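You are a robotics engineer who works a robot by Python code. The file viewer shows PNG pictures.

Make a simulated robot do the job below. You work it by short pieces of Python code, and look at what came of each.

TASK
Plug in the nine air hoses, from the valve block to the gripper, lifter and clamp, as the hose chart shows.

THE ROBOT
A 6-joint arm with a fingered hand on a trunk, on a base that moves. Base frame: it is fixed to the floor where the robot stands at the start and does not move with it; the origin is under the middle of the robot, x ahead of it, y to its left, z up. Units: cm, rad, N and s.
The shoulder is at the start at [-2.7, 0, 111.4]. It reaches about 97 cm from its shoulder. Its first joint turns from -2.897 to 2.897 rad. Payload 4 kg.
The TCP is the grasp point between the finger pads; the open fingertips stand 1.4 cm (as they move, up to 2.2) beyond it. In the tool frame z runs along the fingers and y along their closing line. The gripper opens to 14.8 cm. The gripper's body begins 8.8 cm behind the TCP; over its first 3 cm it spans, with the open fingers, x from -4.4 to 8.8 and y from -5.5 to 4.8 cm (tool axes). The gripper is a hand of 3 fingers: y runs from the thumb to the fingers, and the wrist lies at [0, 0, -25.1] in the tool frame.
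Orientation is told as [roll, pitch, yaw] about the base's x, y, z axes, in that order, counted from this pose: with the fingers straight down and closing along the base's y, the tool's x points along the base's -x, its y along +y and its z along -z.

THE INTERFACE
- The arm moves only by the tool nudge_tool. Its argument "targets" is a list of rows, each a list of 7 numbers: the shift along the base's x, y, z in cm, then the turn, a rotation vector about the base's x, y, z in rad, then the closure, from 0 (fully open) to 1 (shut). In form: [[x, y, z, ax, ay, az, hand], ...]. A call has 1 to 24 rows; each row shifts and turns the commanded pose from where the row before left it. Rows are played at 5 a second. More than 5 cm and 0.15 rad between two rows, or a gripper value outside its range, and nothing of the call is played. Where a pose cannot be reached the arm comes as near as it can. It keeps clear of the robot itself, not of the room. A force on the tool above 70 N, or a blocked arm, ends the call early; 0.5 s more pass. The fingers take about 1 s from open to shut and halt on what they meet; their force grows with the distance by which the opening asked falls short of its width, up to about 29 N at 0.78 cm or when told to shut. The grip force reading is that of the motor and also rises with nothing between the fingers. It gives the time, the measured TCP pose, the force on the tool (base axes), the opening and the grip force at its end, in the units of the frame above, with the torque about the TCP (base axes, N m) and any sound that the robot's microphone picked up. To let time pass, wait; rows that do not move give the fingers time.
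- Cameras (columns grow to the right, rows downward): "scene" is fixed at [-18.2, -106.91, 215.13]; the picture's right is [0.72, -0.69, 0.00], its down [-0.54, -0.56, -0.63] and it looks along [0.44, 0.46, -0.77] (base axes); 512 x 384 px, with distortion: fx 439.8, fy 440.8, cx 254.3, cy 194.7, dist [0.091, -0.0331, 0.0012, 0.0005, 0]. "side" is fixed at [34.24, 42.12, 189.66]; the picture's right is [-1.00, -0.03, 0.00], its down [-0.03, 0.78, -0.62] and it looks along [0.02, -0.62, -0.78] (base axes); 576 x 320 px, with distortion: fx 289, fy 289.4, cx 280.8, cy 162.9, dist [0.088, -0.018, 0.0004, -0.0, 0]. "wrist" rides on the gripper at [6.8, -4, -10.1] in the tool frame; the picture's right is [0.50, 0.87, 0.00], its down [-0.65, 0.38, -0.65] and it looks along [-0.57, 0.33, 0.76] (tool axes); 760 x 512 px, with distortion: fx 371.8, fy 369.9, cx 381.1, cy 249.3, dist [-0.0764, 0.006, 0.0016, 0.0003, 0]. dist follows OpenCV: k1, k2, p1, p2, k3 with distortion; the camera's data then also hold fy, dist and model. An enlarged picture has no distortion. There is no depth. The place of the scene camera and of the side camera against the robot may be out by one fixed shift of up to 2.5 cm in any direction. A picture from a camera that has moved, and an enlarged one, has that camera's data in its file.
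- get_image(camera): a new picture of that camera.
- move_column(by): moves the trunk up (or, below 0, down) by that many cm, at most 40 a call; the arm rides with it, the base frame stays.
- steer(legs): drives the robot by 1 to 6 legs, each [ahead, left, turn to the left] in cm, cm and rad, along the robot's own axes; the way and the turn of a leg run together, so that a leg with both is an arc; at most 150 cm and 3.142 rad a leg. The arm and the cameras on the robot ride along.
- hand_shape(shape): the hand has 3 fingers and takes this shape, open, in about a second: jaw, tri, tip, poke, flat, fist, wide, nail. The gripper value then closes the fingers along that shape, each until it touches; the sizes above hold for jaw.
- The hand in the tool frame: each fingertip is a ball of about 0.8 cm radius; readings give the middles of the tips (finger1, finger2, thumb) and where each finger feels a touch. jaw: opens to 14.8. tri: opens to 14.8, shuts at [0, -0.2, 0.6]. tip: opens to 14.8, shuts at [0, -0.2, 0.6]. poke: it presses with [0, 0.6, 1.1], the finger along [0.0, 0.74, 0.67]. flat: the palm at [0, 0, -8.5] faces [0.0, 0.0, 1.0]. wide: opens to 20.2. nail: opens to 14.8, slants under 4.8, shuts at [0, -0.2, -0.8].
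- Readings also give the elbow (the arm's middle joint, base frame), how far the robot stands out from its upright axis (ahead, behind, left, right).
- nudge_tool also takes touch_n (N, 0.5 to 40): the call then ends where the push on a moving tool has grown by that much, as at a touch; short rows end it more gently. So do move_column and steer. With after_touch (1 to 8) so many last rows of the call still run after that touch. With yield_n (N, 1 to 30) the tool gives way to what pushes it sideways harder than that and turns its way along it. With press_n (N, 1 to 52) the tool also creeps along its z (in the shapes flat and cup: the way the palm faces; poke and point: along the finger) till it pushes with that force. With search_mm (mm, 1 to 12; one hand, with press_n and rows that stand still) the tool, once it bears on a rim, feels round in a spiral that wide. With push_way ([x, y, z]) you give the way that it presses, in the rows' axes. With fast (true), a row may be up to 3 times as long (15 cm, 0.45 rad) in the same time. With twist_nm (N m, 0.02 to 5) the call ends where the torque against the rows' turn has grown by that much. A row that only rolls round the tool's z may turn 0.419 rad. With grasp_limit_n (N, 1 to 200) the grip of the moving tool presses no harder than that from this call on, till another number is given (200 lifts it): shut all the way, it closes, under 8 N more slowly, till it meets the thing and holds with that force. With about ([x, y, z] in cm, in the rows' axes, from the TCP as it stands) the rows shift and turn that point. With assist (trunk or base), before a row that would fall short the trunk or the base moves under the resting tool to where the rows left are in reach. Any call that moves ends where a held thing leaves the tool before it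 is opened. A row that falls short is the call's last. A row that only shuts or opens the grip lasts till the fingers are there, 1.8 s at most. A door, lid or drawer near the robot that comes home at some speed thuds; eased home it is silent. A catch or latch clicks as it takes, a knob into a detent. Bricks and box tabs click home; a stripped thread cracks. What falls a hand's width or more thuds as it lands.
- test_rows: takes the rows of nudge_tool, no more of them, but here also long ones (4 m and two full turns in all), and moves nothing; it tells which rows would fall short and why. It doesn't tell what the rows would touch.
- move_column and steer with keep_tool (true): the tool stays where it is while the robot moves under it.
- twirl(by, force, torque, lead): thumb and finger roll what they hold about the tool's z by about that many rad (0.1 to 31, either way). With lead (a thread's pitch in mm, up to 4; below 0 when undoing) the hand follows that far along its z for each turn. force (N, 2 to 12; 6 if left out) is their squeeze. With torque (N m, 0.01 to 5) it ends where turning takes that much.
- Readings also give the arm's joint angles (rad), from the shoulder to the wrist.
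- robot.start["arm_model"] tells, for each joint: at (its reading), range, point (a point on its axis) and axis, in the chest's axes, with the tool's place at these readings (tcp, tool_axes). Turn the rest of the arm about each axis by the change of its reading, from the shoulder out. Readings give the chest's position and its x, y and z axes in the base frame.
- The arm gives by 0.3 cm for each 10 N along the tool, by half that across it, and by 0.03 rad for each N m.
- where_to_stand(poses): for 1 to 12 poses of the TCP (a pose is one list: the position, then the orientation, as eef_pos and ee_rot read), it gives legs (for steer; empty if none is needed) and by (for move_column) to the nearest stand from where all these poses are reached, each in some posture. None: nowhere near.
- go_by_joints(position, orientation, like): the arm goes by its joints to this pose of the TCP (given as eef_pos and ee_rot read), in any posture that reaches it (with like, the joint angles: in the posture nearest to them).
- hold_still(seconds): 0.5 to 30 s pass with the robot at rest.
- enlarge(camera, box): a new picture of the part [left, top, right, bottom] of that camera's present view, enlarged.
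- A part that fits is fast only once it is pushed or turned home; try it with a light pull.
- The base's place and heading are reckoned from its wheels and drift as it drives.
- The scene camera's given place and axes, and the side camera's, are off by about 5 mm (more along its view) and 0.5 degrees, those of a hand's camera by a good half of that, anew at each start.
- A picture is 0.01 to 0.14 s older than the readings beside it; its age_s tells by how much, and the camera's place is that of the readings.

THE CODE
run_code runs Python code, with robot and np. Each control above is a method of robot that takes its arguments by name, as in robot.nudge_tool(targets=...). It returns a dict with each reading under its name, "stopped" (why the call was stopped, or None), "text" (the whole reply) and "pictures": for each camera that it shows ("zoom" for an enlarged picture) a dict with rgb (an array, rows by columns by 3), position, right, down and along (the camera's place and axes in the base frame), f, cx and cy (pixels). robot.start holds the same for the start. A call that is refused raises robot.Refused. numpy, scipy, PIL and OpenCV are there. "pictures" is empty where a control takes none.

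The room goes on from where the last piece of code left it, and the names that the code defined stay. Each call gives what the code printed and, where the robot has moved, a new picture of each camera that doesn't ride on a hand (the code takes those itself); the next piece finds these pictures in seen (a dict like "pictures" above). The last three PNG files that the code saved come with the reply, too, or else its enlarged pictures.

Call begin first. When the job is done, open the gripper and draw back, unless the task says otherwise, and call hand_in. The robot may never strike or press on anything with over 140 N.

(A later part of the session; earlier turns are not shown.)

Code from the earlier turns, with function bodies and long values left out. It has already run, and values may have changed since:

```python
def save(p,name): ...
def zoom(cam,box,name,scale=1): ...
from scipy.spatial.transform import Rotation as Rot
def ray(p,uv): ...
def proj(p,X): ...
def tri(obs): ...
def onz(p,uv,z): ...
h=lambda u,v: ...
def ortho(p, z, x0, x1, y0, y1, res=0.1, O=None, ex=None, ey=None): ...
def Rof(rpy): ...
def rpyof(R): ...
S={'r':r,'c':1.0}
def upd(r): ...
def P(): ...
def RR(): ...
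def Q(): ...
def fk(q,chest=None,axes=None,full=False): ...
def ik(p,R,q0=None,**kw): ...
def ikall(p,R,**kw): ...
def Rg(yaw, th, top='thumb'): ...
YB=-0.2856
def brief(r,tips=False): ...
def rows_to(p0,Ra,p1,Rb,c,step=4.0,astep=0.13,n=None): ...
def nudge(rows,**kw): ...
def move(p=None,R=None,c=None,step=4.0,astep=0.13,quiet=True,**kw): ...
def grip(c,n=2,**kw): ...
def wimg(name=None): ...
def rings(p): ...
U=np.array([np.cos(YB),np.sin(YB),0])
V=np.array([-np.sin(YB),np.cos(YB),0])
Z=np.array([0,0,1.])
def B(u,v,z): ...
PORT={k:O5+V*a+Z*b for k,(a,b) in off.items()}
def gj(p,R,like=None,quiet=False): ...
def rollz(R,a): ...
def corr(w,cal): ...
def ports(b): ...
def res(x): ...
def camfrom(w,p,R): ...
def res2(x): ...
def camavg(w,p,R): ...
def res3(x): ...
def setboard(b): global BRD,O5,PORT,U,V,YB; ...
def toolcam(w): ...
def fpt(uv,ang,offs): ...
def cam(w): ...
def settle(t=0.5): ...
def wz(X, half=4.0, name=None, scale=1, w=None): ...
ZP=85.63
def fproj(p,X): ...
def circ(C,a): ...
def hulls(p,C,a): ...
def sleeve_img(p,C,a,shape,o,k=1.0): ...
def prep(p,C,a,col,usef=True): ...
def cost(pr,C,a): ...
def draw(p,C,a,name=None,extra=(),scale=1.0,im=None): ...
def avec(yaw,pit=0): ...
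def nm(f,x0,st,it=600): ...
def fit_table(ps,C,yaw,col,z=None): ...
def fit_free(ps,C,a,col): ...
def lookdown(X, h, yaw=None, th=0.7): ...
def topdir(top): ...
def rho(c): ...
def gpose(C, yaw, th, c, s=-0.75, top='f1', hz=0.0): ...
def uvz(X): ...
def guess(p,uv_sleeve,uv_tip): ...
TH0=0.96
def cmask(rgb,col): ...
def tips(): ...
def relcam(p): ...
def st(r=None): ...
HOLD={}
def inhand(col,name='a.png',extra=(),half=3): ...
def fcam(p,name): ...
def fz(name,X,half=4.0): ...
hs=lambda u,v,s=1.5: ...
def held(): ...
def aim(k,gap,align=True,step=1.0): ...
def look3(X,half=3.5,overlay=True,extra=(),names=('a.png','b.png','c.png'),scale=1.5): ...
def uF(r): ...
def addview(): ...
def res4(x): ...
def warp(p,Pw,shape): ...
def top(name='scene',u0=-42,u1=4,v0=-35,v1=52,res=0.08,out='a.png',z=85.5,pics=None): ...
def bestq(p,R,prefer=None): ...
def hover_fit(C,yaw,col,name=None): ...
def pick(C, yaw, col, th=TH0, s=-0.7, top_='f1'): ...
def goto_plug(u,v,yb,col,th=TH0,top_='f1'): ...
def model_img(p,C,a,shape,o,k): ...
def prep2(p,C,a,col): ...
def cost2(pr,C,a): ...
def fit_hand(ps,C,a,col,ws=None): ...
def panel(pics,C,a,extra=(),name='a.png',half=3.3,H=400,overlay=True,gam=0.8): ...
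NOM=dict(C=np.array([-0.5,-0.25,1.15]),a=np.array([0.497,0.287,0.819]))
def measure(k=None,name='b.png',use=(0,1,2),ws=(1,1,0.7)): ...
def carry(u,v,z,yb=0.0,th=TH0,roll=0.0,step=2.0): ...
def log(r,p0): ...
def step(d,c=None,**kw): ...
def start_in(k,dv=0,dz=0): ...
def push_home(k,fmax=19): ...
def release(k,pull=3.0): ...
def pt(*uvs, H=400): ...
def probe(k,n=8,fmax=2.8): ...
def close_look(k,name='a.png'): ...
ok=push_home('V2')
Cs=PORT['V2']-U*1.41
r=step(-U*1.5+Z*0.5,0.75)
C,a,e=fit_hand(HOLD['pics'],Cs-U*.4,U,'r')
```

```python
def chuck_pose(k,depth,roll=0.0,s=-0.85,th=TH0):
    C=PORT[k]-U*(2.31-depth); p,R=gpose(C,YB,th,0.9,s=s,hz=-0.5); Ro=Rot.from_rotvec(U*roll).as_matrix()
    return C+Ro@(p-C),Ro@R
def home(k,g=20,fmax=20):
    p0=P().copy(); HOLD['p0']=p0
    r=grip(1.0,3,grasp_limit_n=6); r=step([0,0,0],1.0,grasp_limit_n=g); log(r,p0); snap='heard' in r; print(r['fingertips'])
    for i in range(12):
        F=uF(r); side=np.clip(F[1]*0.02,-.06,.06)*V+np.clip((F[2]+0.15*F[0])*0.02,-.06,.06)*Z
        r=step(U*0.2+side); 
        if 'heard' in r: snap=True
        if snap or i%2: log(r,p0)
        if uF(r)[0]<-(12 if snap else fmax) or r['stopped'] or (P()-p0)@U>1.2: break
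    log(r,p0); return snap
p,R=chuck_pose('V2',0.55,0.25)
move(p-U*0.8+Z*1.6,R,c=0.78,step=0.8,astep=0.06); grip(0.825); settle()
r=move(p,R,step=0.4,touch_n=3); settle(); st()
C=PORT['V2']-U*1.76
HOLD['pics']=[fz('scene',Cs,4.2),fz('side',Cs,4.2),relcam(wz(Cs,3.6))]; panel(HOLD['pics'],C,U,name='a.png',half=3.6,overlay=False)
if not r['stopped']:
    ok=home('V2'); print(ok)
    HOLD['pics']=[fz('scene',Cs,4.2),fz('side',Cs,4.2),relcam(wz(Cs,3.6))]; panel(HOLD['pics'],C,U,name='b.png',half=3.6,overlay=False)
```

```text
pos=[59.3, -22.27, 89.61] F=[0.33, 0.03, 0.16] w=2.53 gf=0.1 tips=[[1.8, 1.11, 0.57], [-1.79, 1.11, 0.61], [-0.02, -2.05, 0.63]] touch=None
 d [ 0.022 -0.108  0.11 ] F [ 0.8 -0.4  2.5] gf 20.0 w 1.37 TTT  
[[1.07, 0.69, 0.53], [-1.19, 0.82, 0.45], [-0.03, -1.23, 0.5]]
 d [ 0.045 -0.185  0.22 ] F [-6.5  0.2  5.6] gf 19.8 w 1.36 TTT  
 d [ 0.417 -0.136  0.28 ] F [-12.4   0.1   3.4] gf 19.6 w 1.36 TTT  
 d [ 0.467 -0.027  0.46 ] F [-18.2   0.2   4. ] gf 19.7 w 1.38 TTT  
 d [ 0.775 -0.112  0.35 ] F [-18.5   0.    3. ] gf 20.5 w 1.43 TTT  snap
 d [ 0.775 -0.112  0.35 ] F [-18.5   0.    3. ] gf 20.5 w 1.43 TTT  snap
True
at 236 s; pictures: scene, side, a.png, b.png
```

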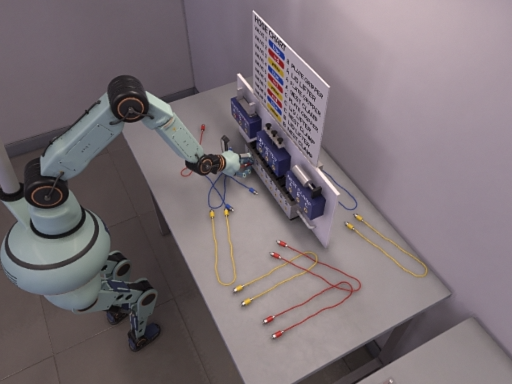

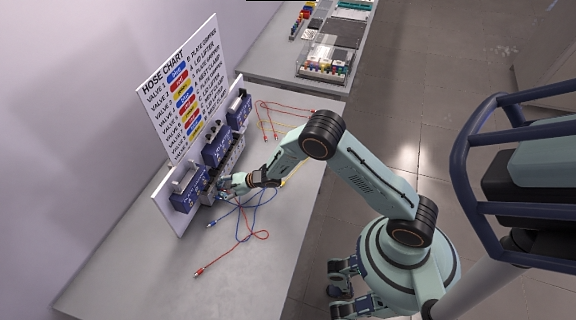

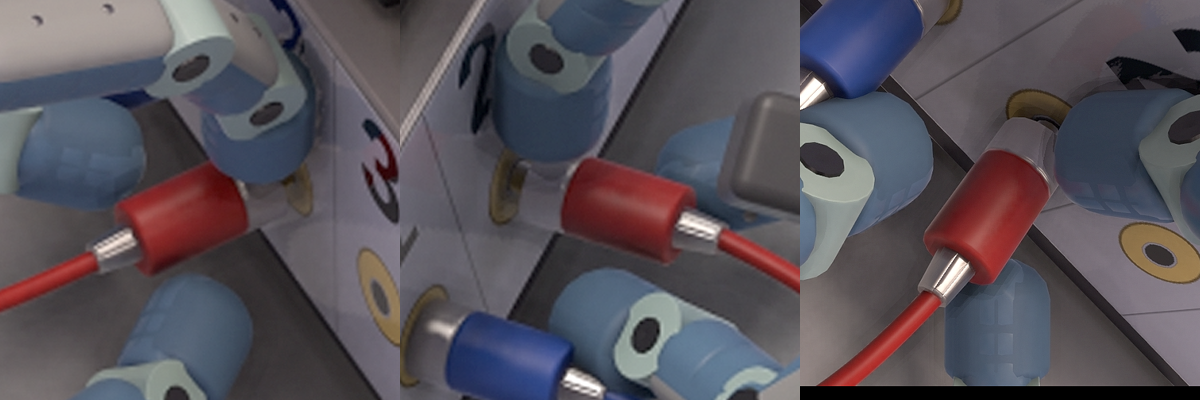

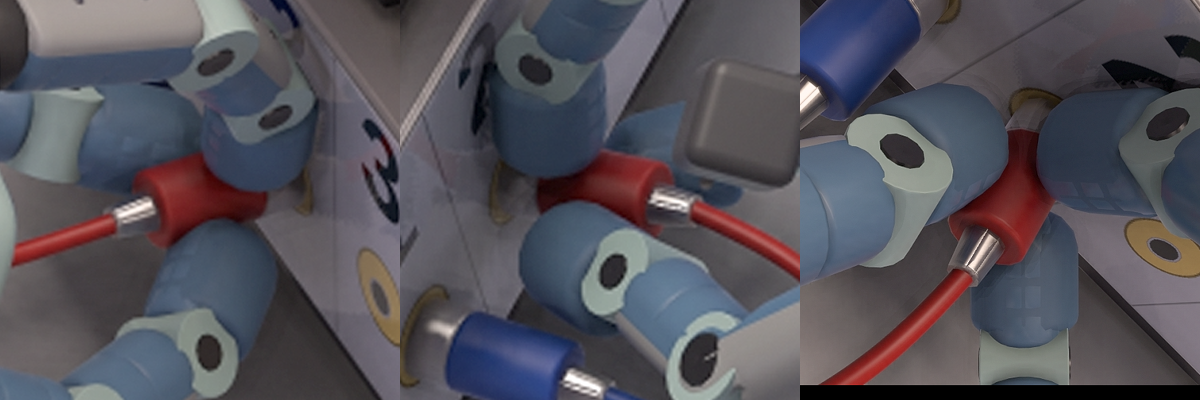

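```python
def release(k,pull=3.0):
    p0=HOLD['p0']; F=uF(S['r'])[0]
    r=nudge([list(U*F*0.028)+[0,0,0,1.0]]*2+[[0,0,0,0,0,0,1.0]]*2)
    for i in range(7):
        if uF(r)[0]>pull: break
        r=step(-U*0.13)
    print('pull test',end=''); log(r,p0)
    r=nudge([[0,0,0,0,0,0,0.85]]*2)
    r=nudge([list(-U*0.5)+[0,0,0,0.85]]+[list(-U*0.5+Z*0.4)+[0,0,0,0.82]]); log(r,p0)
    r=nudge([list(-U*0.6+Z*1.0)+[0,0,0,0.80]]*4); log(r,p0)
    r=nudge([list(-U*0.3+Z*0.8)+[0,0,0,0.62]]*2); settle()
    Cs=PORT[k]-U*1.41; panel([fz('scene',Cs,4.2),fz('side',Cs,4.2),relcam(wz(Cs,3.2))],Cs,U,name='c.png',H=300)
def away():
    move(P()-U*5+Z*7,step=3)
    move([25,5,125],Rg(0.2,0.3,'f1'),c=0.6)
release('V2'); away(); print(Q())
top('scene',-42,4,-62,55,0.1,'a.png')
```

```text
pull test d [ 0.546 -0.045  0.28 ] F [ 3.2 -2.4  2.2] gf 19.8 w 1.37 TTT  
 d [-0.634 -0.149  0.73 ] F [ 0.1 -1.   0.3] gf 0.1 w 2.78   
 d [-3.239 -0.096  4.8  ] F [ 0.2 -0.6 -0.4] gf 0.1 w 3.03   
[ 0.424 -0.237  0.     2.37  -2.046 -0.374  3.   ]
at 245 s; pictures: scene, side, c.png, a.png
```

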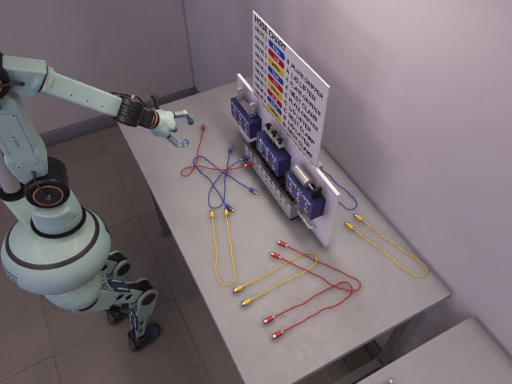

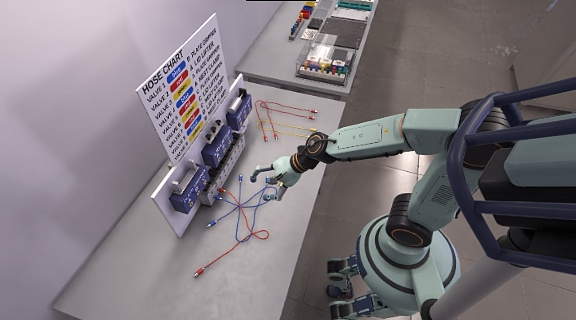

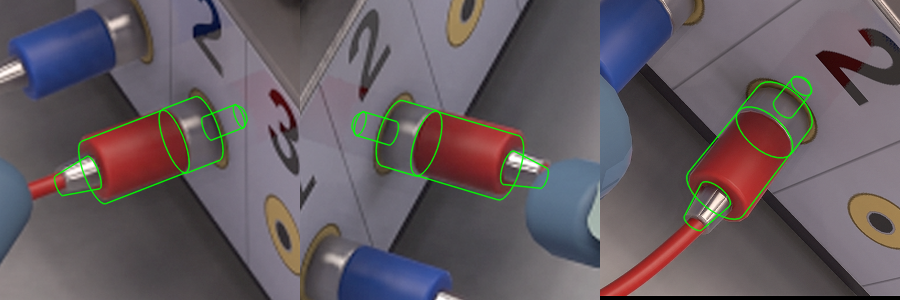

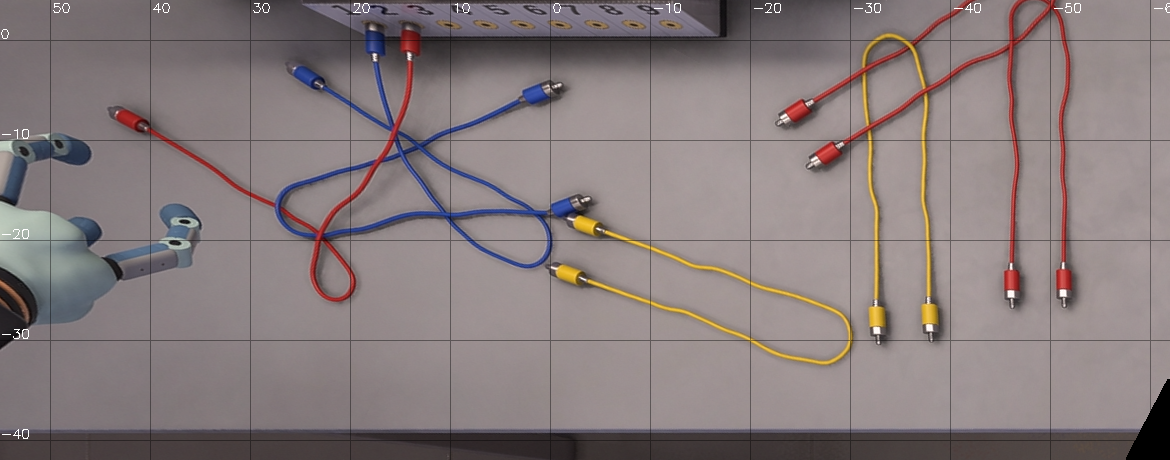

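```python
def away():
    move(P()-U*5+Z*7,step=3)
    gj([30,22,120],Rg(0.7,0.4,'f1'),like=[-0.7,-0.22,0,1.995,-0.122,0.9,1.115],quiet=True)
p,R=gpose(B(-23.3,-1.7,ZP),YB+1.22,TH0,0.74); print(ikall(p,R))
gj(B(-24,0,112),Rg(YB+0.6,0.8,'f1'))
C,yaw=goto_plug(-23.3,-1.7,1.22,'y')
pick(C,yaw,'y'); HOLD.update(C=NOM['C'].copy(),a=NOM['a'].copy()); measure()
```

```text
[array([ 1.029,  0.869,  0.   ,  1.719,  1.034,  1.285, -1.679]), array([ 1.029,  0.869,  0.   ,  1.719, -2.107, -1.285,  1.463])]
t=249.3 pos=[35.62, -26.44, 112.01] F=[-0.7, -0.5, -0.2] M=[-0.01, 0.01, -0.03] w=5.98 gf=0.0 q=[1.045, 0.061, 0.0, 2.101, 1.115, 1.052, -0.963]
q [ 1.029  0.869  0.     1.718  1.034  1.285 -1.678]
plug uvz [-23.275  -1.89   85.63 ] yaw_b 1.23 err 0.104
plug uvz [-23.203  -1.845  85.63 ] yaw_b 1.23 err 0.049
touch at tips z [88.386 85.833 85.693] [None, None, [-0.48, -2.21, 1.53]]
pos=[35.43, -28.83, 86.8] F=[-0.91, 0.43, 5.47] w=1.67 gf=5.0 tips=[[0.8, 0.54, 0.25], [-1.19, 0.94, 0.63], [-0.05, -1.44, 0.52]] touch=[None, [-1.0, 0.3, 0.61], [-0.39, -1.34, 1.04]]
[87.445 85.973 85.882]
pos=[35.66, -28.95, 88.71] F=[0.12, 0.25, 0.02] w=1.66 gf=2.9 tips=[[1.09, 0.6, 0.35], [-1.32, 0.84, 0.59], [0.01, -1.57, 0.58]] touch=[None, [-1.09, 0.16, 0.61], [-0.43, -1.09, 0.58]]
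hand [-0.481 -0.384  1.064] [0.502 0.286 0.816] yaw_b 1.228 pitch 0.006 err [0.065, 0.08, 0.089] tip-port None
at 265 s; pictures: scene, side, a.png, b.png
```

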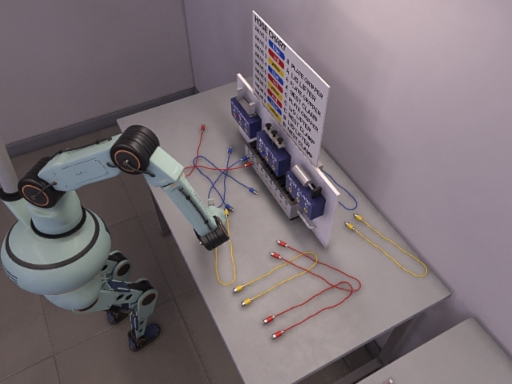

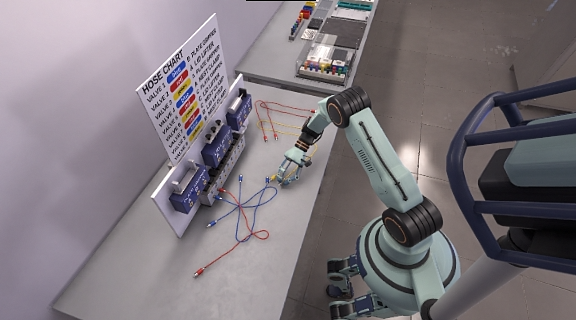

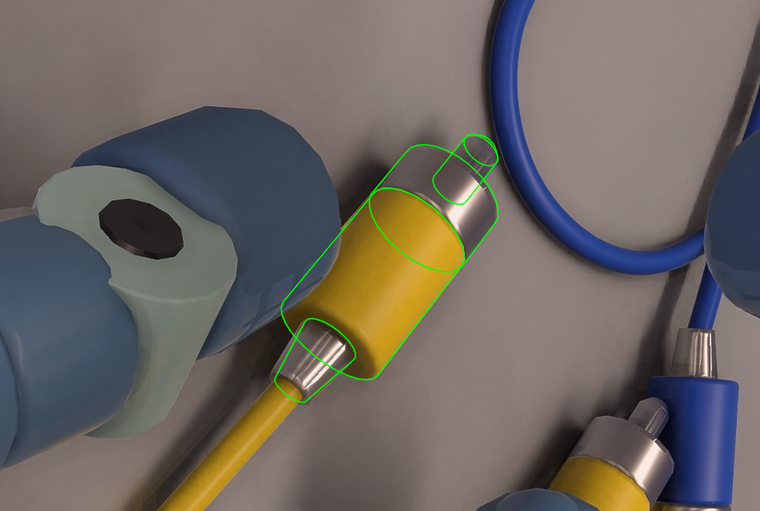

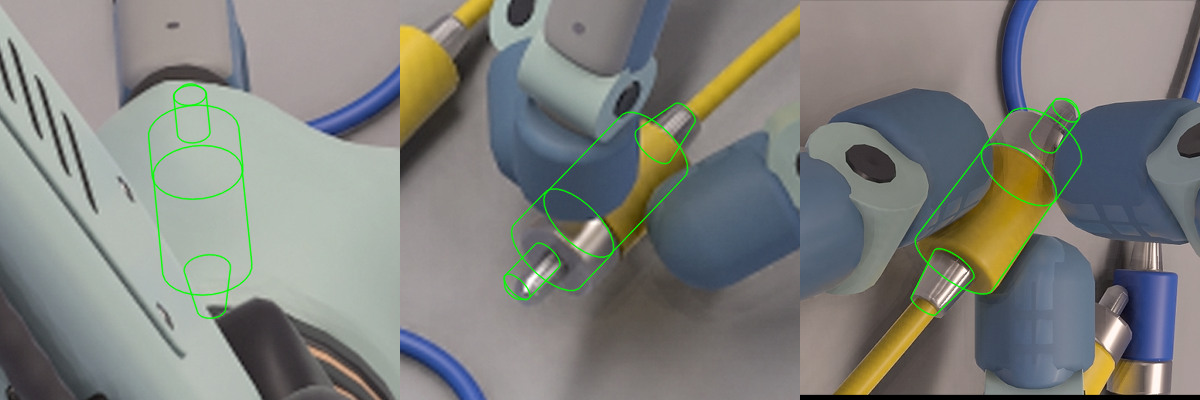

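```python
def cpose(u,v,z,yb=0.0,th=TH0,roll=0.0):
    R=Rot.from_rotvec(avec(YB+yb)*roll).as_matrix()@Rg(YB+yb,th,'f1'); return B(u,v,z)-R@HOLD['C'],R
def sim(poses,q=None,n=5,show=True):
    q=Q() if q is None else q; p0,Ra=fk(q); worst=0
    for p1,Rb in poses:
        rv=Rot.from_matrix(Rb@Ra.T).as_rotvec()
        for t in np.linspace(0,1,n+1)[1:]:
            q,e=ik(p0+(p1-p0)*t,Rot.from_rotvec(rv*t).as_matrix()@Ra,q); worst=max(worst,e)
        if show: print(q,'%.3f'%worst)
        p0,Ra=p1,Rb
    return q,worst
def jsim(q1,q0=None):
    q0=Q() if q0 is None else q0
    for t in np.linspace(0,1,6):
        p,R=fk(q0+(q1-q0)*t); a=R@HOLD['a']; print('  ',uvz(p).round(1),'yaw_b %.2f pitch %.2f'%(np.arctan2(a@V,a@U),np.arcsin(a[2])))
qa,_=sim([cpose(-22,0,96,1.1),cpose(-16,4,96,0.6)])
sim([cpose(-11,7.2,95,0,roll=0.2),cpose(-4,7.2,89.2,0,roll=0.2)],qa)
p,R=cpose(-12,7.2,97,0); qb=bestq(p,R); print(qb); jsim(qb,qa)
```

```text
[ 1.027  0.616  0.     1.849  1.095  1.298 -1.521] 0.000
[ 0.862  0.467  0.     2.136  1.671  0.952 -1.532] 0.000
[ 0.567  0.421  0.     2.26   2.537  0.712 -1.542] 0.000
[ 0.516  0.65   0.     2.013  2.595  0.684 -1.558] 0.000
[ 0.497  0.329  0.     2.314 -0.356 -0.619  1.282]
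   [-16.4   3.6  97.1] yaw_b 0.60 pitch 0.01
   [-23.2   3.8  90.1] yaw_b 0.53 pitch -0.43
   [-26.5  -0.2  87.5] yaw_b 0.24 pitch -0.71
   [-24.   -3.7  88.9] yaw_b -0.10 pitch -0.61
   [-17.7  -1.8  93. ] yaw_b -0.14 pitch -0.29
   [-12.5   7.1  98.1] yaw_b 0.00 pitch 0.01
at 265 s; pictures: none, as the robot has not moved
```

```python
def present(k,roll=0.2,u=-5.0):
    v,z=uvz(PORT[k])[1:]
    carry(u,v,z,0,roll=roll); settle(); measure(k)
    HOLD['C']=HOLD['C']+RR().T@(V*0.08-Z*0.12)
    aim(k,1.3); aim(k,0.55,False,0.5); settle(); st(); print(Q()); close_look(k)
carry(-22,0,96,1.1); carry(-16,4,96,0.6); carry(-11,7.2,95,0,roll=0.2); present('V3')
```

```text
hand [-0.414 -0.359  0.985] [0.6   0.306 0.74 ] yaw_b 0.011 pitch 0.128 err [0.034, 0.057, 0.074] tip-port [-2.623 -0.177  0.611]
pos=[57.35, -25.88, 90.19] F=[-0.23, 0.34, 0.14] w=1.75 gf=3.2 tips=[[1.09, 0.6, 0.35], [-1.28, 0.81, 0.6], [0.04, -1.63, 0.49]] touch=[None, [-1.17, 0.23, 0.67], [-0.37, -1.14, 0.54]]
[ 0.504  0.634  0.     1.909  2.395  0.466 -1.328]
hand [-0.435 -0.362  1.009] [0.587 0.316 0.745] yaw_b -0.011 pitch -0.012 err [0.047, 0.061, 0.061] tip-port [-0.715 -0.184 -0.03 ]
at 275 s; pictures: scene, side, b.png, a.png
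```

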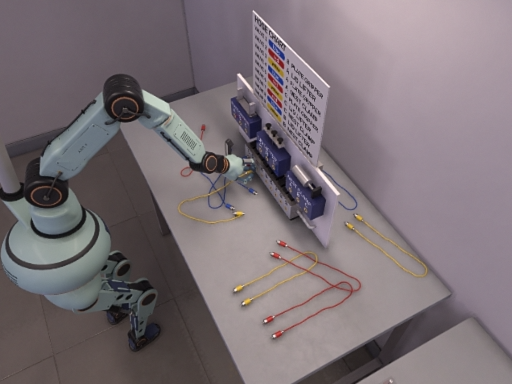

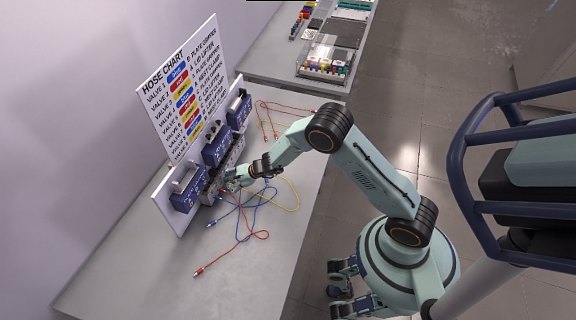

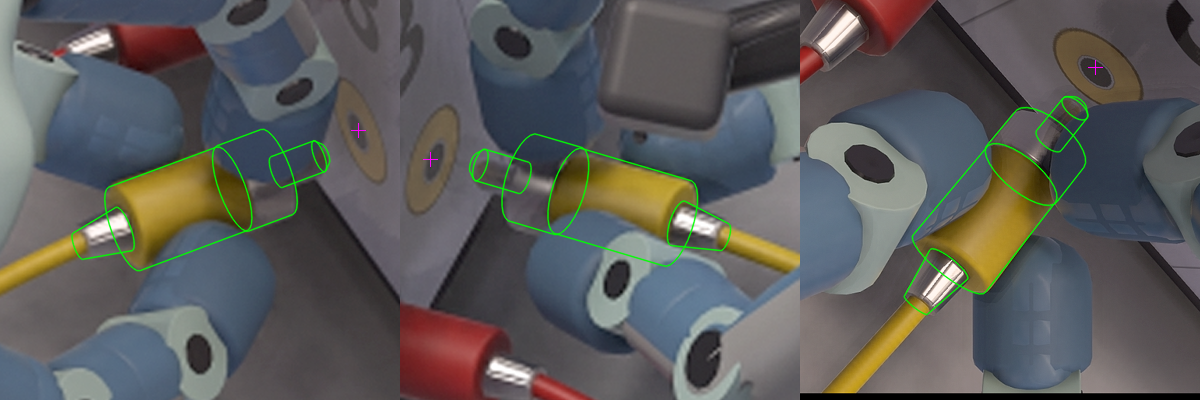

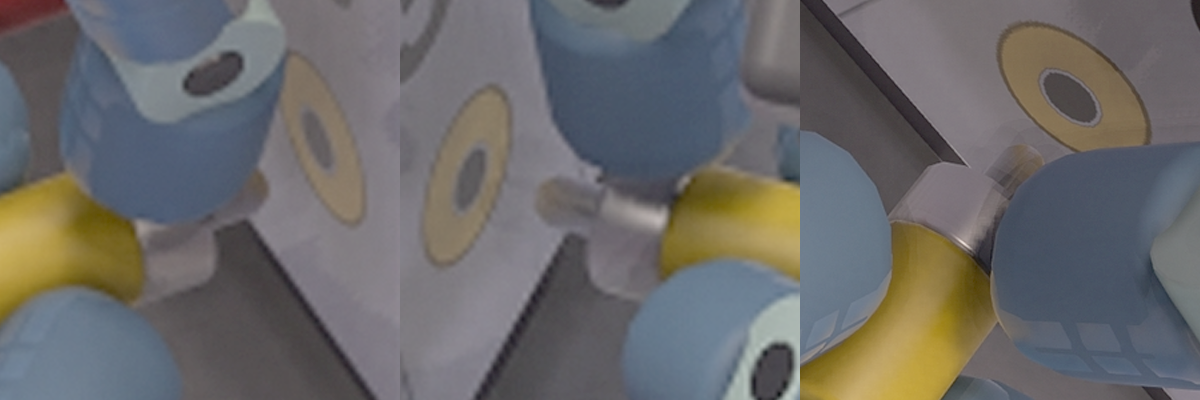

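```python
def correct(k,Tuv,Huv):
    T,e1=pt(*Tuv); Hh,e2=pt(*Huv); d=uvz(T)-uvz(Hh); C,a=held()
    print('tip-hole',d,e1,e2,'hole-port',uvz(Hh)-uvz(PORT[k]),'fit',uvz(C+a*2.31)-uvz(PORT[k]))
    step(-V*d[1]-Z*(d[2]+0.05)+U*(-d[0]-0.3)); return d
def stage1(k):
    p0=P().copy(); HOLD['p0']=p0
    for i in range(8):
        r=step(U*0.17)
        if uF(r)[0]<-2.6 or r['stopped']: break
    log(r,p0); measure(k); C,a=held(); d=uvz(C+a*2.31)-uvz(PORT[k])
    if d[0]<0.12 or np.hypot(d[1],d[2])>0.33: 
        print('not in'); panel(HOLD['pics'],C+a*1.6,a,name='a.png',half=2.0,overlay=False,gam=0.6); return False
    r=step(-Z*0.05,1.0,grasp_limit_n=10)
    for i in range(5):
        r=step(U*0.15-Z*0.02)
        if uF(r)[0]<-6.3 or r['stopped']: break
    log(r,p0); return True
def stage2(k,roll=0.25,name='a.png',th=TH0):
    F=uF(S['r'])[0]; r=step(U*F*0.045); log(r,HOLD['p0'])
    grip(0.86,1); r=step(-U*0.35,0.825); log(r,HOLD['p0']); settle()
    Cs=PORT[k]-U*1.85; pics=[fz('scene',Cs,4.2),fz('side',Cs,4.2),relcam(wz(Cs,3.2))]; HOLD['pics']=pics
    C,a,e=fit_hand(pics,Cs,U,HOLD['col'],[1,1,.7]); d=uvz(C+a*2.31)-uvz(PORT[k])
    print('loose',d,'yaw_b %.3f pitch %.3f'%(np.arctan2(a@V,a@U),np.arcsin(a[2])),e); panel(pics,C,a,name=name,H=300)
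    if d[0]<0.2 or np.hypot(d[1],d[2])>0.35 or a@U<0.96: print('check'); return False
    p,R=chuck_pose(k,np.clip(d[0],.3,.6),roll,th=th); p=p+0.6*((C-PORT[k])-U*((C-PORT[k])@U))
    r=move(p,R,step=0.3,astep=0.04,touch_n=3.5)
    if r['stopped']: return False
    ok=home(k,fmax=24)
    if ok: release(k)
    return ok
correct('V3',[(263,184),(540,198)],[(319,140),(471,176)])
if stage1('V3'): print(stage2('V3'))
```

```text
tip-hole [-0.683 -0.097 -0.205] [0.04, 0.04] [0.04, 0.04] hole-port [-0.032 -0.03  -0.027] fit [-0.715 -0.184 -0.03 ]
 d [ 0.728  0.01  -0.06 ] F [-3.5  0.1  0.3] gf 5.5 w 1.67 -TT  
hand [-0.386 -0.417  0.718] [0.589 0.285 0.756] yaw_b 0.021 pitch -0.025 err [0.057, 0.088, 0.085] tip-port [0.225 0.011 0.32 ]
 d [0.978 0.221 0.14 ] F [-7.9 -0.2  2.8] gf 10.2 w 1.67 TTT  
 d [ 1.03   0.048 -0.02 ] F [-2.8 -0.3  2.9] gf 9.6 w 1.68 TTT  
 d [ 0.586  0.134 -0.18 ] F [-0.5  0.1 -0.3] gf 0.0 w 2.54 T--  
loose [0.431 0.003 0.091] yaw_b -0.015 pitch 0.055 [0.044, 0.08, 0.092]
 d [-0.053  0.141  0.03 ] F [-0.1 -0.6  2.2] gf 20.0 w 1.2 TTT  
[[1.0, 0.57, 0.48], [-1.11, 0.85, 0.6], [-0.08, -1.38, 0.65]]
 d [0.02  0.037 0.32 ] F [-6.2 -1.3  4. ] gf 20.1 w 1.21 TTT  
 d [ 0.283 -0.072  0.45 ] F [-11.9  -0.1   4.3] gf 19.7 w 1.23 TTT  
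 d [ 0.617 -0.003  0.46 ] F [-11.   -0.2   2.8] gf 19.8 w 1.24 TTT  snap
 d [ 0.673 -0.017  0.46 ] F [-11.7  -0.4   2.3] gf 19.3 w 1.26 TTT  
 d [ 0.671 -0.08   0.39 ] F [-15.3  -1.    0.8] gf 20.6 w 1.27 TTT  
 d [ 0.671 -0.08   0.39 ] F [-15.3  -1.    0.8] gf 20.6 w 1.27 TTT  
pull test d [ 0.394 -0.059  0.29 ] F [ 4.6 -1.2 -0.5] gf 20.0 w 1.22 TTT  
 d [-0.527 -0.054  0.79 ] F [0.3 0.2 0.1] gf 0.0 w 2.69   
 d [-3.174  0.07   4.74 ] F [-0.3  0.4  0.5] gf 0.0 w 2.99   
True
at 305 s; pictures: scene, side, b.png, a.png, c.png
```

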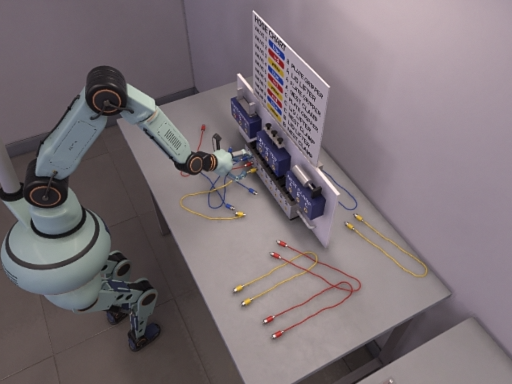

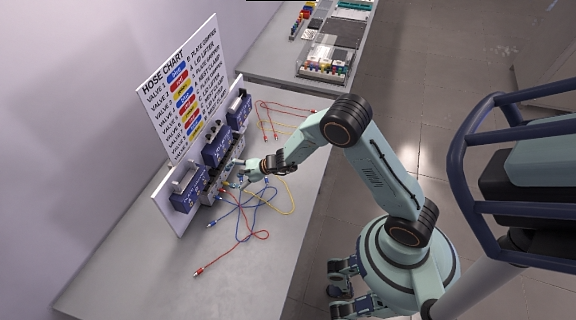

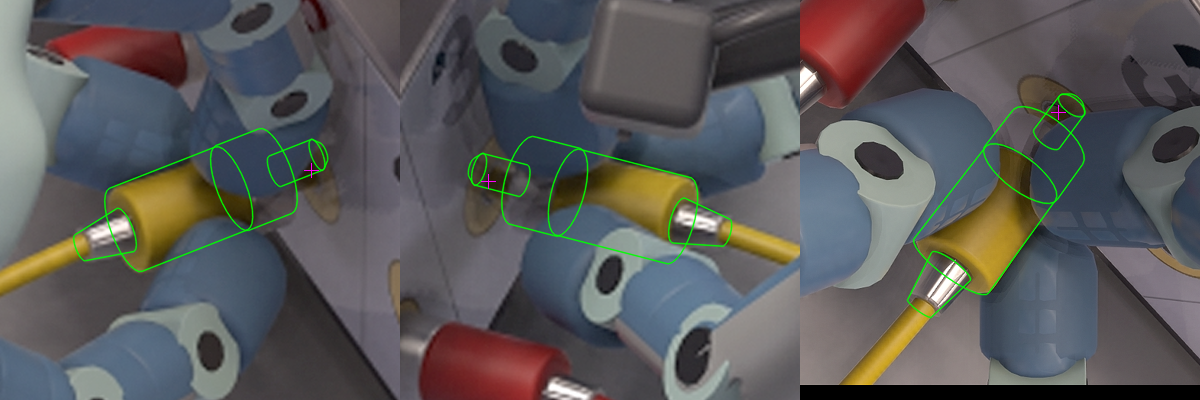

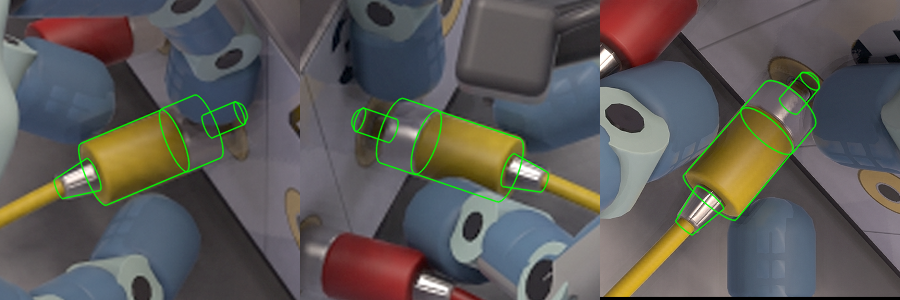

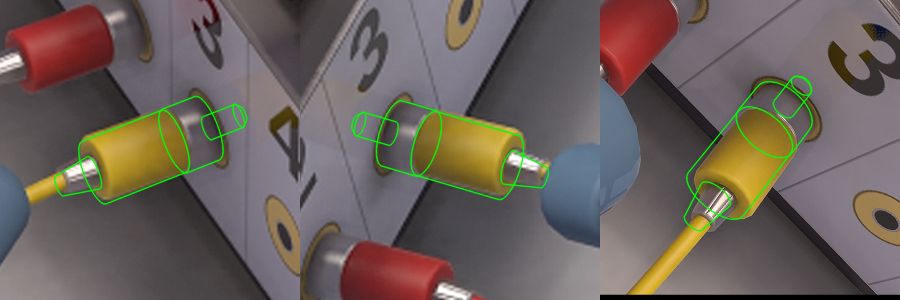

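```python
move(P()+Z*6-U*3); away(); top('scene',-42,4,-62,55,0.1,'a.png')
```

```text
at 309 s; pictures: scene, side, a.png
```

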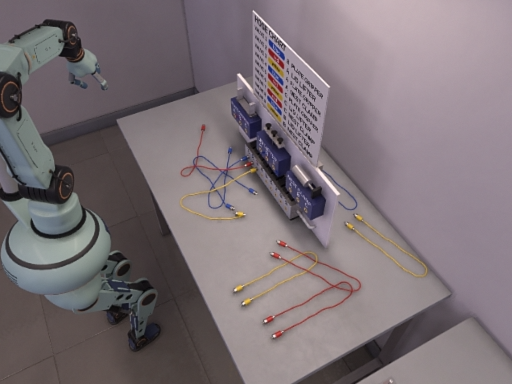

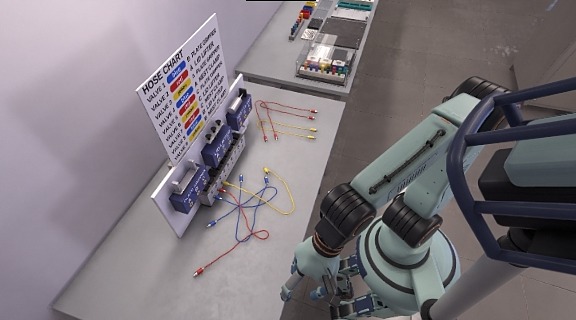

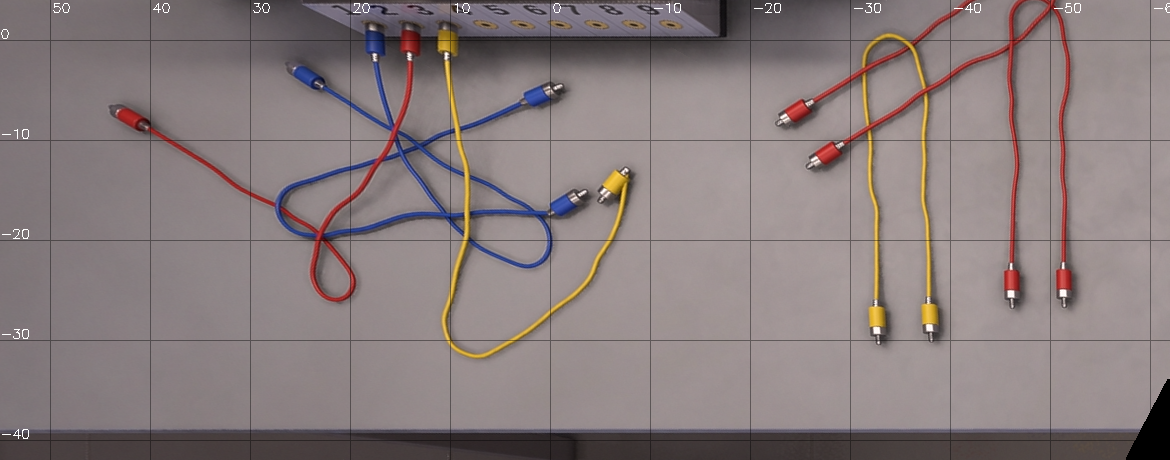

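```python
X=B(-15,-4.5,ZP); HOLD['pics']=[fz('scene',X,7),fz('side',X,7)]; panel(HOLD['pics'],X,U,name='a.png',half=6,H=550,overlay=False)
```

```text
at 309 s; pictures: a.png
```

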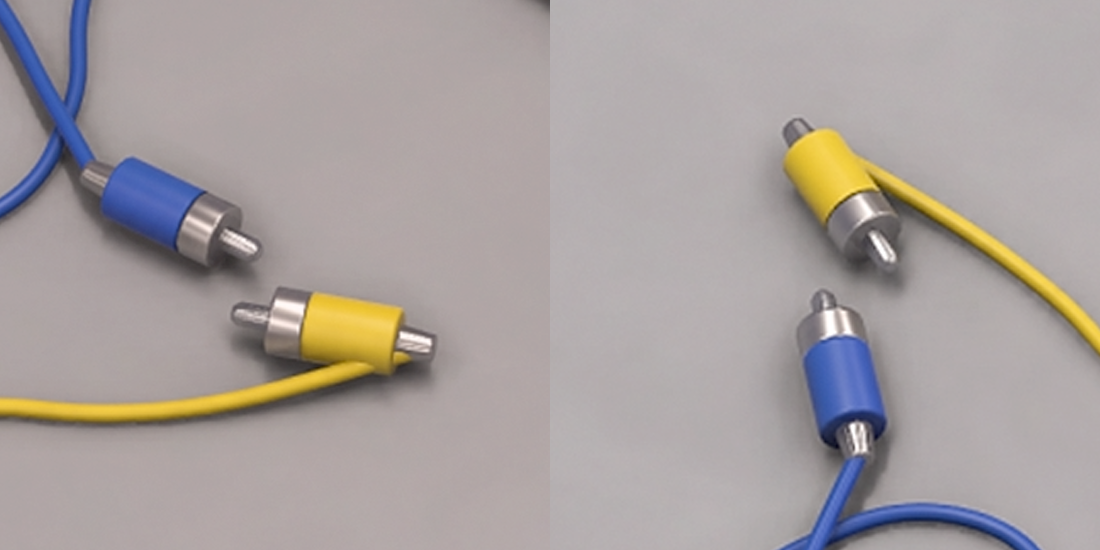

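```python
def fixed_fit(u,v,yb,col,cams=('scene','side')):
    C=B(u,v,ZP); pics=[fz(c,C,5) for c in cams]; C,yaw,e=fit_table(pics,C,YB+yb,col); print('fixed fit',uvz(C),'yaw_b %.2f err %.2f'%(yaw-YB,e)); return C,yaw
def vpose(C,yaw,side,f,zt=86.0):
    # from above; the lone finger f on the plug's left (side=1) or right (side=-1); fingertip middles at height zt
    yn=yaw+side*np.pi/2; R=Rg(yn,0.0,f); p=np.array(C)-avec(yn)*0.42; p[2]=zt+0.6; return p,R
def vplan(C,yaw,side,C2,yaw2):
    best=None
    for f in ('f1','thumb','f2'):
        p,R=vpose(C,yaw,side,f); b=-np.arctan2(p[1]-S['r']['chest position'][1],p[0]-S['r']['chest position'][0])
        for r7 in (-2,0,2):
            q,e=ik(p+Z*6,R,[b,.5,0,1.6,0,.9,r7])
            if e>2e-3 or abs(q[4])>1: continue
            p2,_=vpose(C2,yaw2,side,f); b2=-np.arctan2(p2[1]-S['r']['chest position'][1],p2[0]-S['r']['chest position'][0])
            q7=q[6]-(yaw2-yaw)-(b2-b); m=max(abs(q[6]),abs(q7))
            if best is None or m<best[0]: best=(m,f,q,q7)
    print('plan',best); return best[1],best[2]
def vpick(C,yaw,col,side,f,q,c0=0.74,name='a.png'):
    p,R=vpose(C,yaw,side,f); grip(0.55,1); qh,e=ik(p+Z*10,R,q); gj(p+Z*10,R,like=qh,quiet=True); move(p+Z*3,R,c=0.55)
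    C,yaw,e=hover_fit(C,yaw,col,name)
    if e>0.3: print('bad fit'); return None
    p,R=vpose(C,yaw,side,f); move(p+Z*1.8,R,c=c0); grip(c0,1)
    r=nudge(rows_to(P(),RR(),p-Z*0.7,R,c0,step=0.3),touch_n=2.5); print('touch',tips()[:,2],r.get('touch'))
    if not r['stopped'] or tips()[:,2].min()>86.6: print('odd touch'); return None
    r=nudge([[0,0,0,0,0,0,1.0]]*4,press_n=3,push_way=[0,0,-1],grasp_limit_n=6); st()
    HOLD['C']=RR().T@(C-P()); HOLD['a']=RR().T@avec(yaw); HOLD['col']=col; HOLD['z']=P()[2]
    r=move(P()+Z*2.4,step=0.8); settle(); st()
    return S['r']['gripper_width']>0.8
def vturn(X,dyaw,z,step=2.5):
    # carry the held plug's middle to X (at TCP height z), turning by dyaw about the vertical
    n=int(np.ceil(max(abs(dyaw)/0.1,np.linalg.norm(np.array(X)[:2]-held()[0][:2])/step,abs(z-P()[2])/step,1)))
    R2=Rot.from_rotvec(Z*dyaw).as_matrix()@RR(); p=np.array(X,float)-R2@HOLD['C']; p[2]=z
    r=nudge([list((p-P())/n)+list(Z*dyaw/n)+[S['c']]]*n)
    if r['stopped']: brief(r)
    return r
def vplace():
    p=P().copy(); p[2]=HOLD['z']+0.8; move(p,step=1.5); p[2]=HOLD['z']-0.4
    r=nudge(rows_to(P(),RR(),p,RR(),S['c'],step=0.25),touch_n=1.5); print('down',P()[2]-HOLD['z'])
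    C,a=held(); grip(0.83,1); grip(0.74,1); move(P()+Z*4,c=0.72,step=1.5); C[2]=ZP; return C,np.arctan2(a[1],a[0])
C,yaw=fixed_fit(-14.5,-6.3,2.35,'y')
f,q=vplan(C,yaw,-1,B(-13,-12,ZP),YB+0.2)
gj(B(-22,0,112),Rg(YB,0.1,'f1'),quiet=True)
ok=vpick(C,yaw,'y',-1,f,q); print(ok); C1,a1=held(); wz(C1,4,'b.png');
```

```text
fixed fit [-14.655  -6.632  85.63 ] yaw_b 2.48 err 0.20
plan (np.float64(1.9016428340832139), 'f1', array([ 0.683,  0.638,  0.   ,  1.494,  0.115,  0.902, -0.318]), np.float64(1.9016428340832139))
plug uvz [-14.489  -6.575  85.63 ] yaw_b 2.44 err 0.100
touch [85.897 85.816 85.867] None
pos=[42.55, -35.39, 86.44] F=[0.46, -0.05, 2.86] w=1.59 gf=6.1 tips=[[1.53, 0.93, 0.5], [-1.31, 0.76, 0.57], [-0.01, -1.53, 0.64]] touch=[[1.05, 0.7, 0.98], [-0.8, 0.97, 0.65], [0.11, -1.03, 0.66]]
pos=[42.51, -35.33, 88.68] F=[-0.12, 0.03, -0.37] w=1.52 gf=5.9 tips=[[1.53, 0.93, 0.5], [-1.12, 0.4, 0.39], [-0.02, -1.36, 0.38]] touch=[[0.98, 0.67, 0.78], [-0.58, 0.62, 0.59], [0.07, -0.93, 0.6]]
True
at 323 s; pictures: scene, side, a.png, b.png
```

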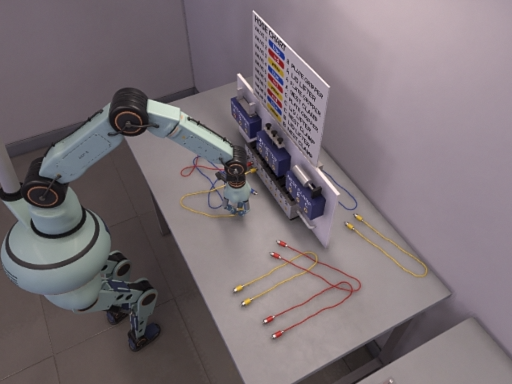

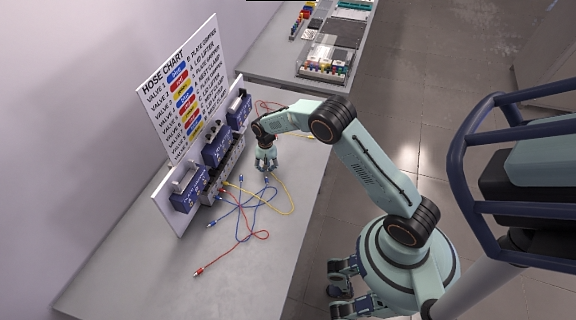

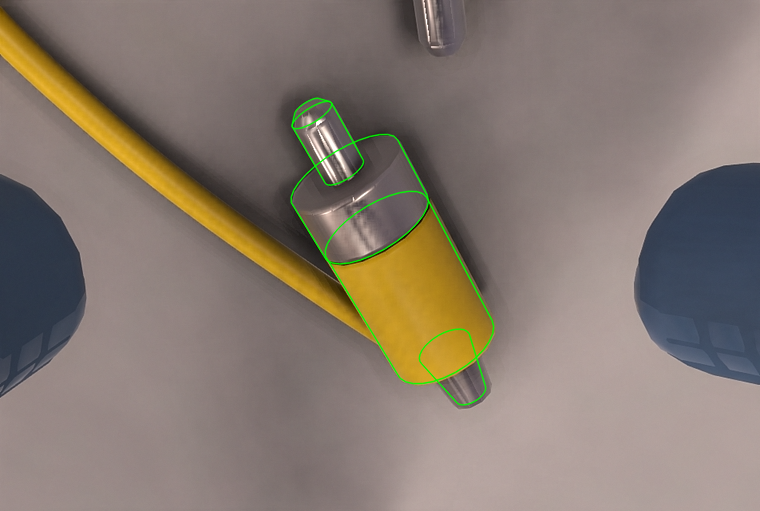

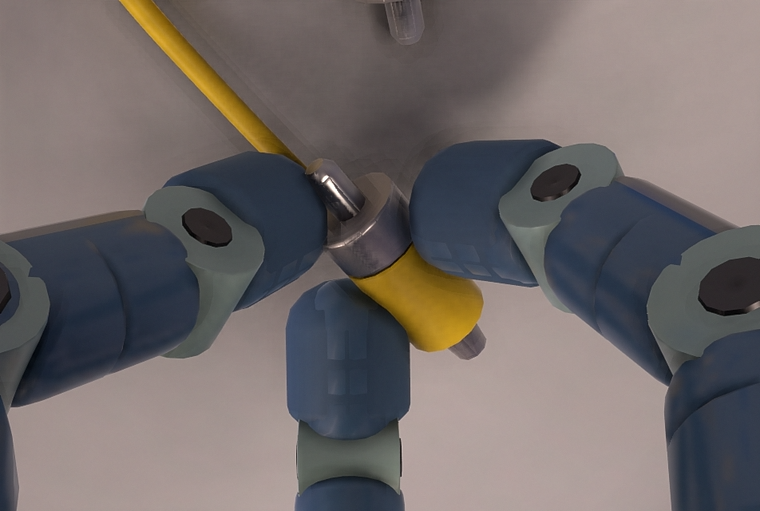

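```python
vturn(B(-13,-12,ZP),(0.2-2.44),89.0); st()
C,yaw=vplace(); print(uvz(C),yaw-YB)
C,yaw,e=hover_fit(C,yaw,'y','c.png')
move(P()+Z*8-U*3)
C,yaw=goto_plug(*uvz(C)[:2],yaw-YB,'y')
pick(C,yaw,'y'); HOLD.update(C=NOM['C'].copy(),a=NOM['a'].copy()); measure(); print(Q())
```

```text
pos=[43.08, -40.88, 89.13] F=[0.3, -0.4, -0.1] w=1.52 gf=6.0 tips=[[1.53, 0.93, 0.5], [-1.12, 0.4, 0.39], [-0.02, -1.36, 0.38]] touch=[[1.02, 0.68, 0.78], [-0.62, 0.55, 0.61], [0.16, -0.86, 0.55]]
down 0.12999999999999545
[-12.939 -12.112  85.63 ] 0.19443620725409955
plug uvz [-13.273 -12.418  85.63 ] yaw_b 0.31 err 0.023
q [ 1.023  0.819  0.     1.857 -1.311 -0.918  1.552]
plug uvz [-13.102 -12.498  85.63 ] yaw_b 0.31 err 0.041
plug uvz [-13.143 -12.561  85.63 ] yaw_b 0.31 err 0.046
touch at tips z [88.417 85.882 85.822] [None, None, [-0.5, -2.23, 1.42]]
pos=[41.71, -41.55, 86.82] F=[-1.04, 0.86, 5.51] w=1.32 gf=0.1 tips=[[1.32, 0.83, 0.63], [-1.28, 0.91, 0.63], [-0.04, -1.39, 0.63]] touch=[None, [-1.1, 0.34, 0.6], [-0.37, -1.28, 1.13]]
[87.739 85.923 85.862]
pos=[41.7, -41.66, 88.74] F=[-0.02, 0.04, -0.56] w=1.33 gf=0.1 tips=[[1.32, 0.83, 0.63], [-1.29, 0.74, 0.63], [0.03, -1.45, 0.66]] touch=[None, [-0.96, 0.3, 0.67], [-0.44, -0.99, 0.62]]
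hand [-0.47  -0.198  1.437] [0.474 0.291 0.831] yaw_b 0.297 pitch -0.022 err [0.193, 0.086, 0.198] tip-port None
[ 1.037  0.785  0.     1.861 -1.349 -0.92   1.59 ]
at 352 s; pictures: scene, side, c.png, a.png, b.png
```

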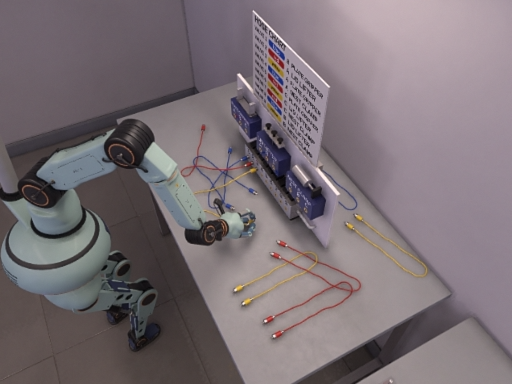

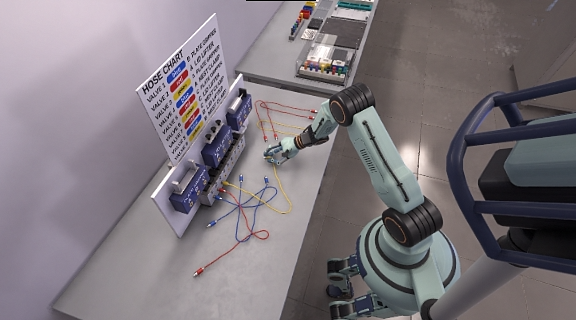

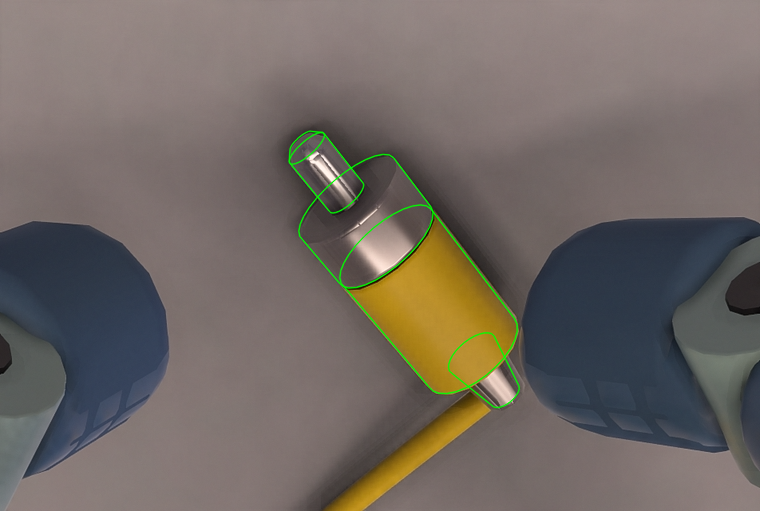

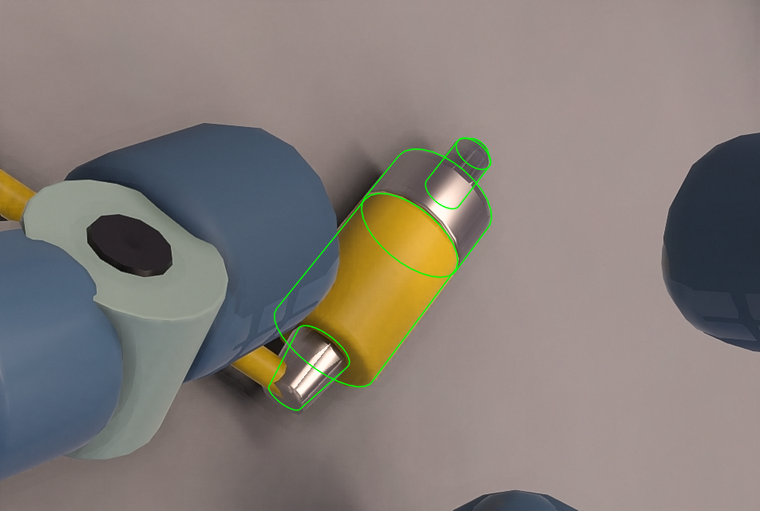

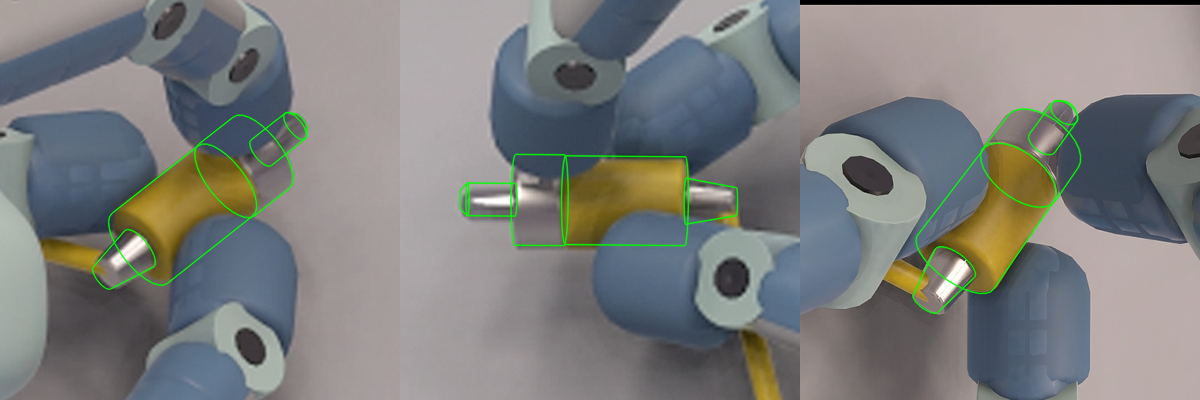

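```python
grip(1.0,3,grasp_limit_n=5); st()
vG=uvz(PORT['GA'])[1]
sim([cpose(-14,-10,98,0.3),cpose(-14,8,101,0.2),cpose(-12,vG,102,0),cpose(-4,vG,101.5,0)])
carry(-14,-10,98,0.3); carry(-14,8,101,0.2); st(); carry(-12,vG,102,0); st(); present('GA',roll=0.0)
```

```text
pos=[41.7, -41.66, 88.74] F=[-0.04, 0.01, -0.02] w=1.17 gf=3.8 tips=[[0.37, 0.26, 0.35], [-1.18, 0.81, 0.53], [0.03, -1.45, 0.66]] touch=[[-0.08, -0.05, 0.7], [-1.0, 0.27, 0.65], [-0.41, -1.02, 0.61]]
[ 1.033  0.509  0.     1.985 -1.457 -0.886  1.783] 0.000
[ 0.61   0.215  0.     2.33  -0.861 -0.632  1.56 ] 0.000
[-0.028  0.198  0.     2.266  0.603 -0.476  0.682] 0.000
[ 0.03   0.349  0.     2.012  0.621 -0.369  0.615] 0.000
pos=[46.7, -21.57, 102.02] F=[-1.2, -0.1, -0.3] w=1.12 gf=4.3 tips=[[0.47, 0.21, 0.43], [-1.21, 0.74, 0.52], [0.07, -1.52, 0.45]] touch=[[-0.11, 0.02, 0.76], [-0.98, 0.36, 0.51], [-0.38, -1.05, 0.57]]
pos=[53.97, -5.11, 103.33] F=[0.3, 0.2, -0.8] w=1.07 gf=4.8 tips=[[0.47, 0.21, 0.43], [-1.35, 0.8, 0.6], [0.01, -1.36, 0.53]] touch=[[-0.14, -0.16, 0.71], [-1.14, 0.17, 0.59], [-0.37, -1.05, 0.65]]
hand [-0.508 -0.31   1.356] [0.591 0.18  0.787] yaw_b 0.138 pitch 0.048 err [0.117, 0.076, 0.14] tip-port [-3.02   0.644  0.155]
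pos=[62.69, -7.59, 103.03] F=[-0.14, 0.34, -0.09] w=1.12 gf=3.7 tips=[[0.47, 0.21, 0.43], [-1.3, 0.84, 0.6], [0.0, -1.38, 0.5]] touch=[[-0.27, -0.12, 0.76], [-1.11, 0.2, 0.7], [-0.49, -1.04, 0.62]]
[-0.019  0.38   0.     1.904  1.194 -0.384  0.161]
hand [-0.438 -0.273  1.3  ] [0.647 0.235 0.725] yaw_b -0.019 pitch 0.092 err [0.093, 0.057, 0.137] tip-port [-0.539 -0.133  0.511]
at 364 s; pictures: scene, side, b.png, a.png
```

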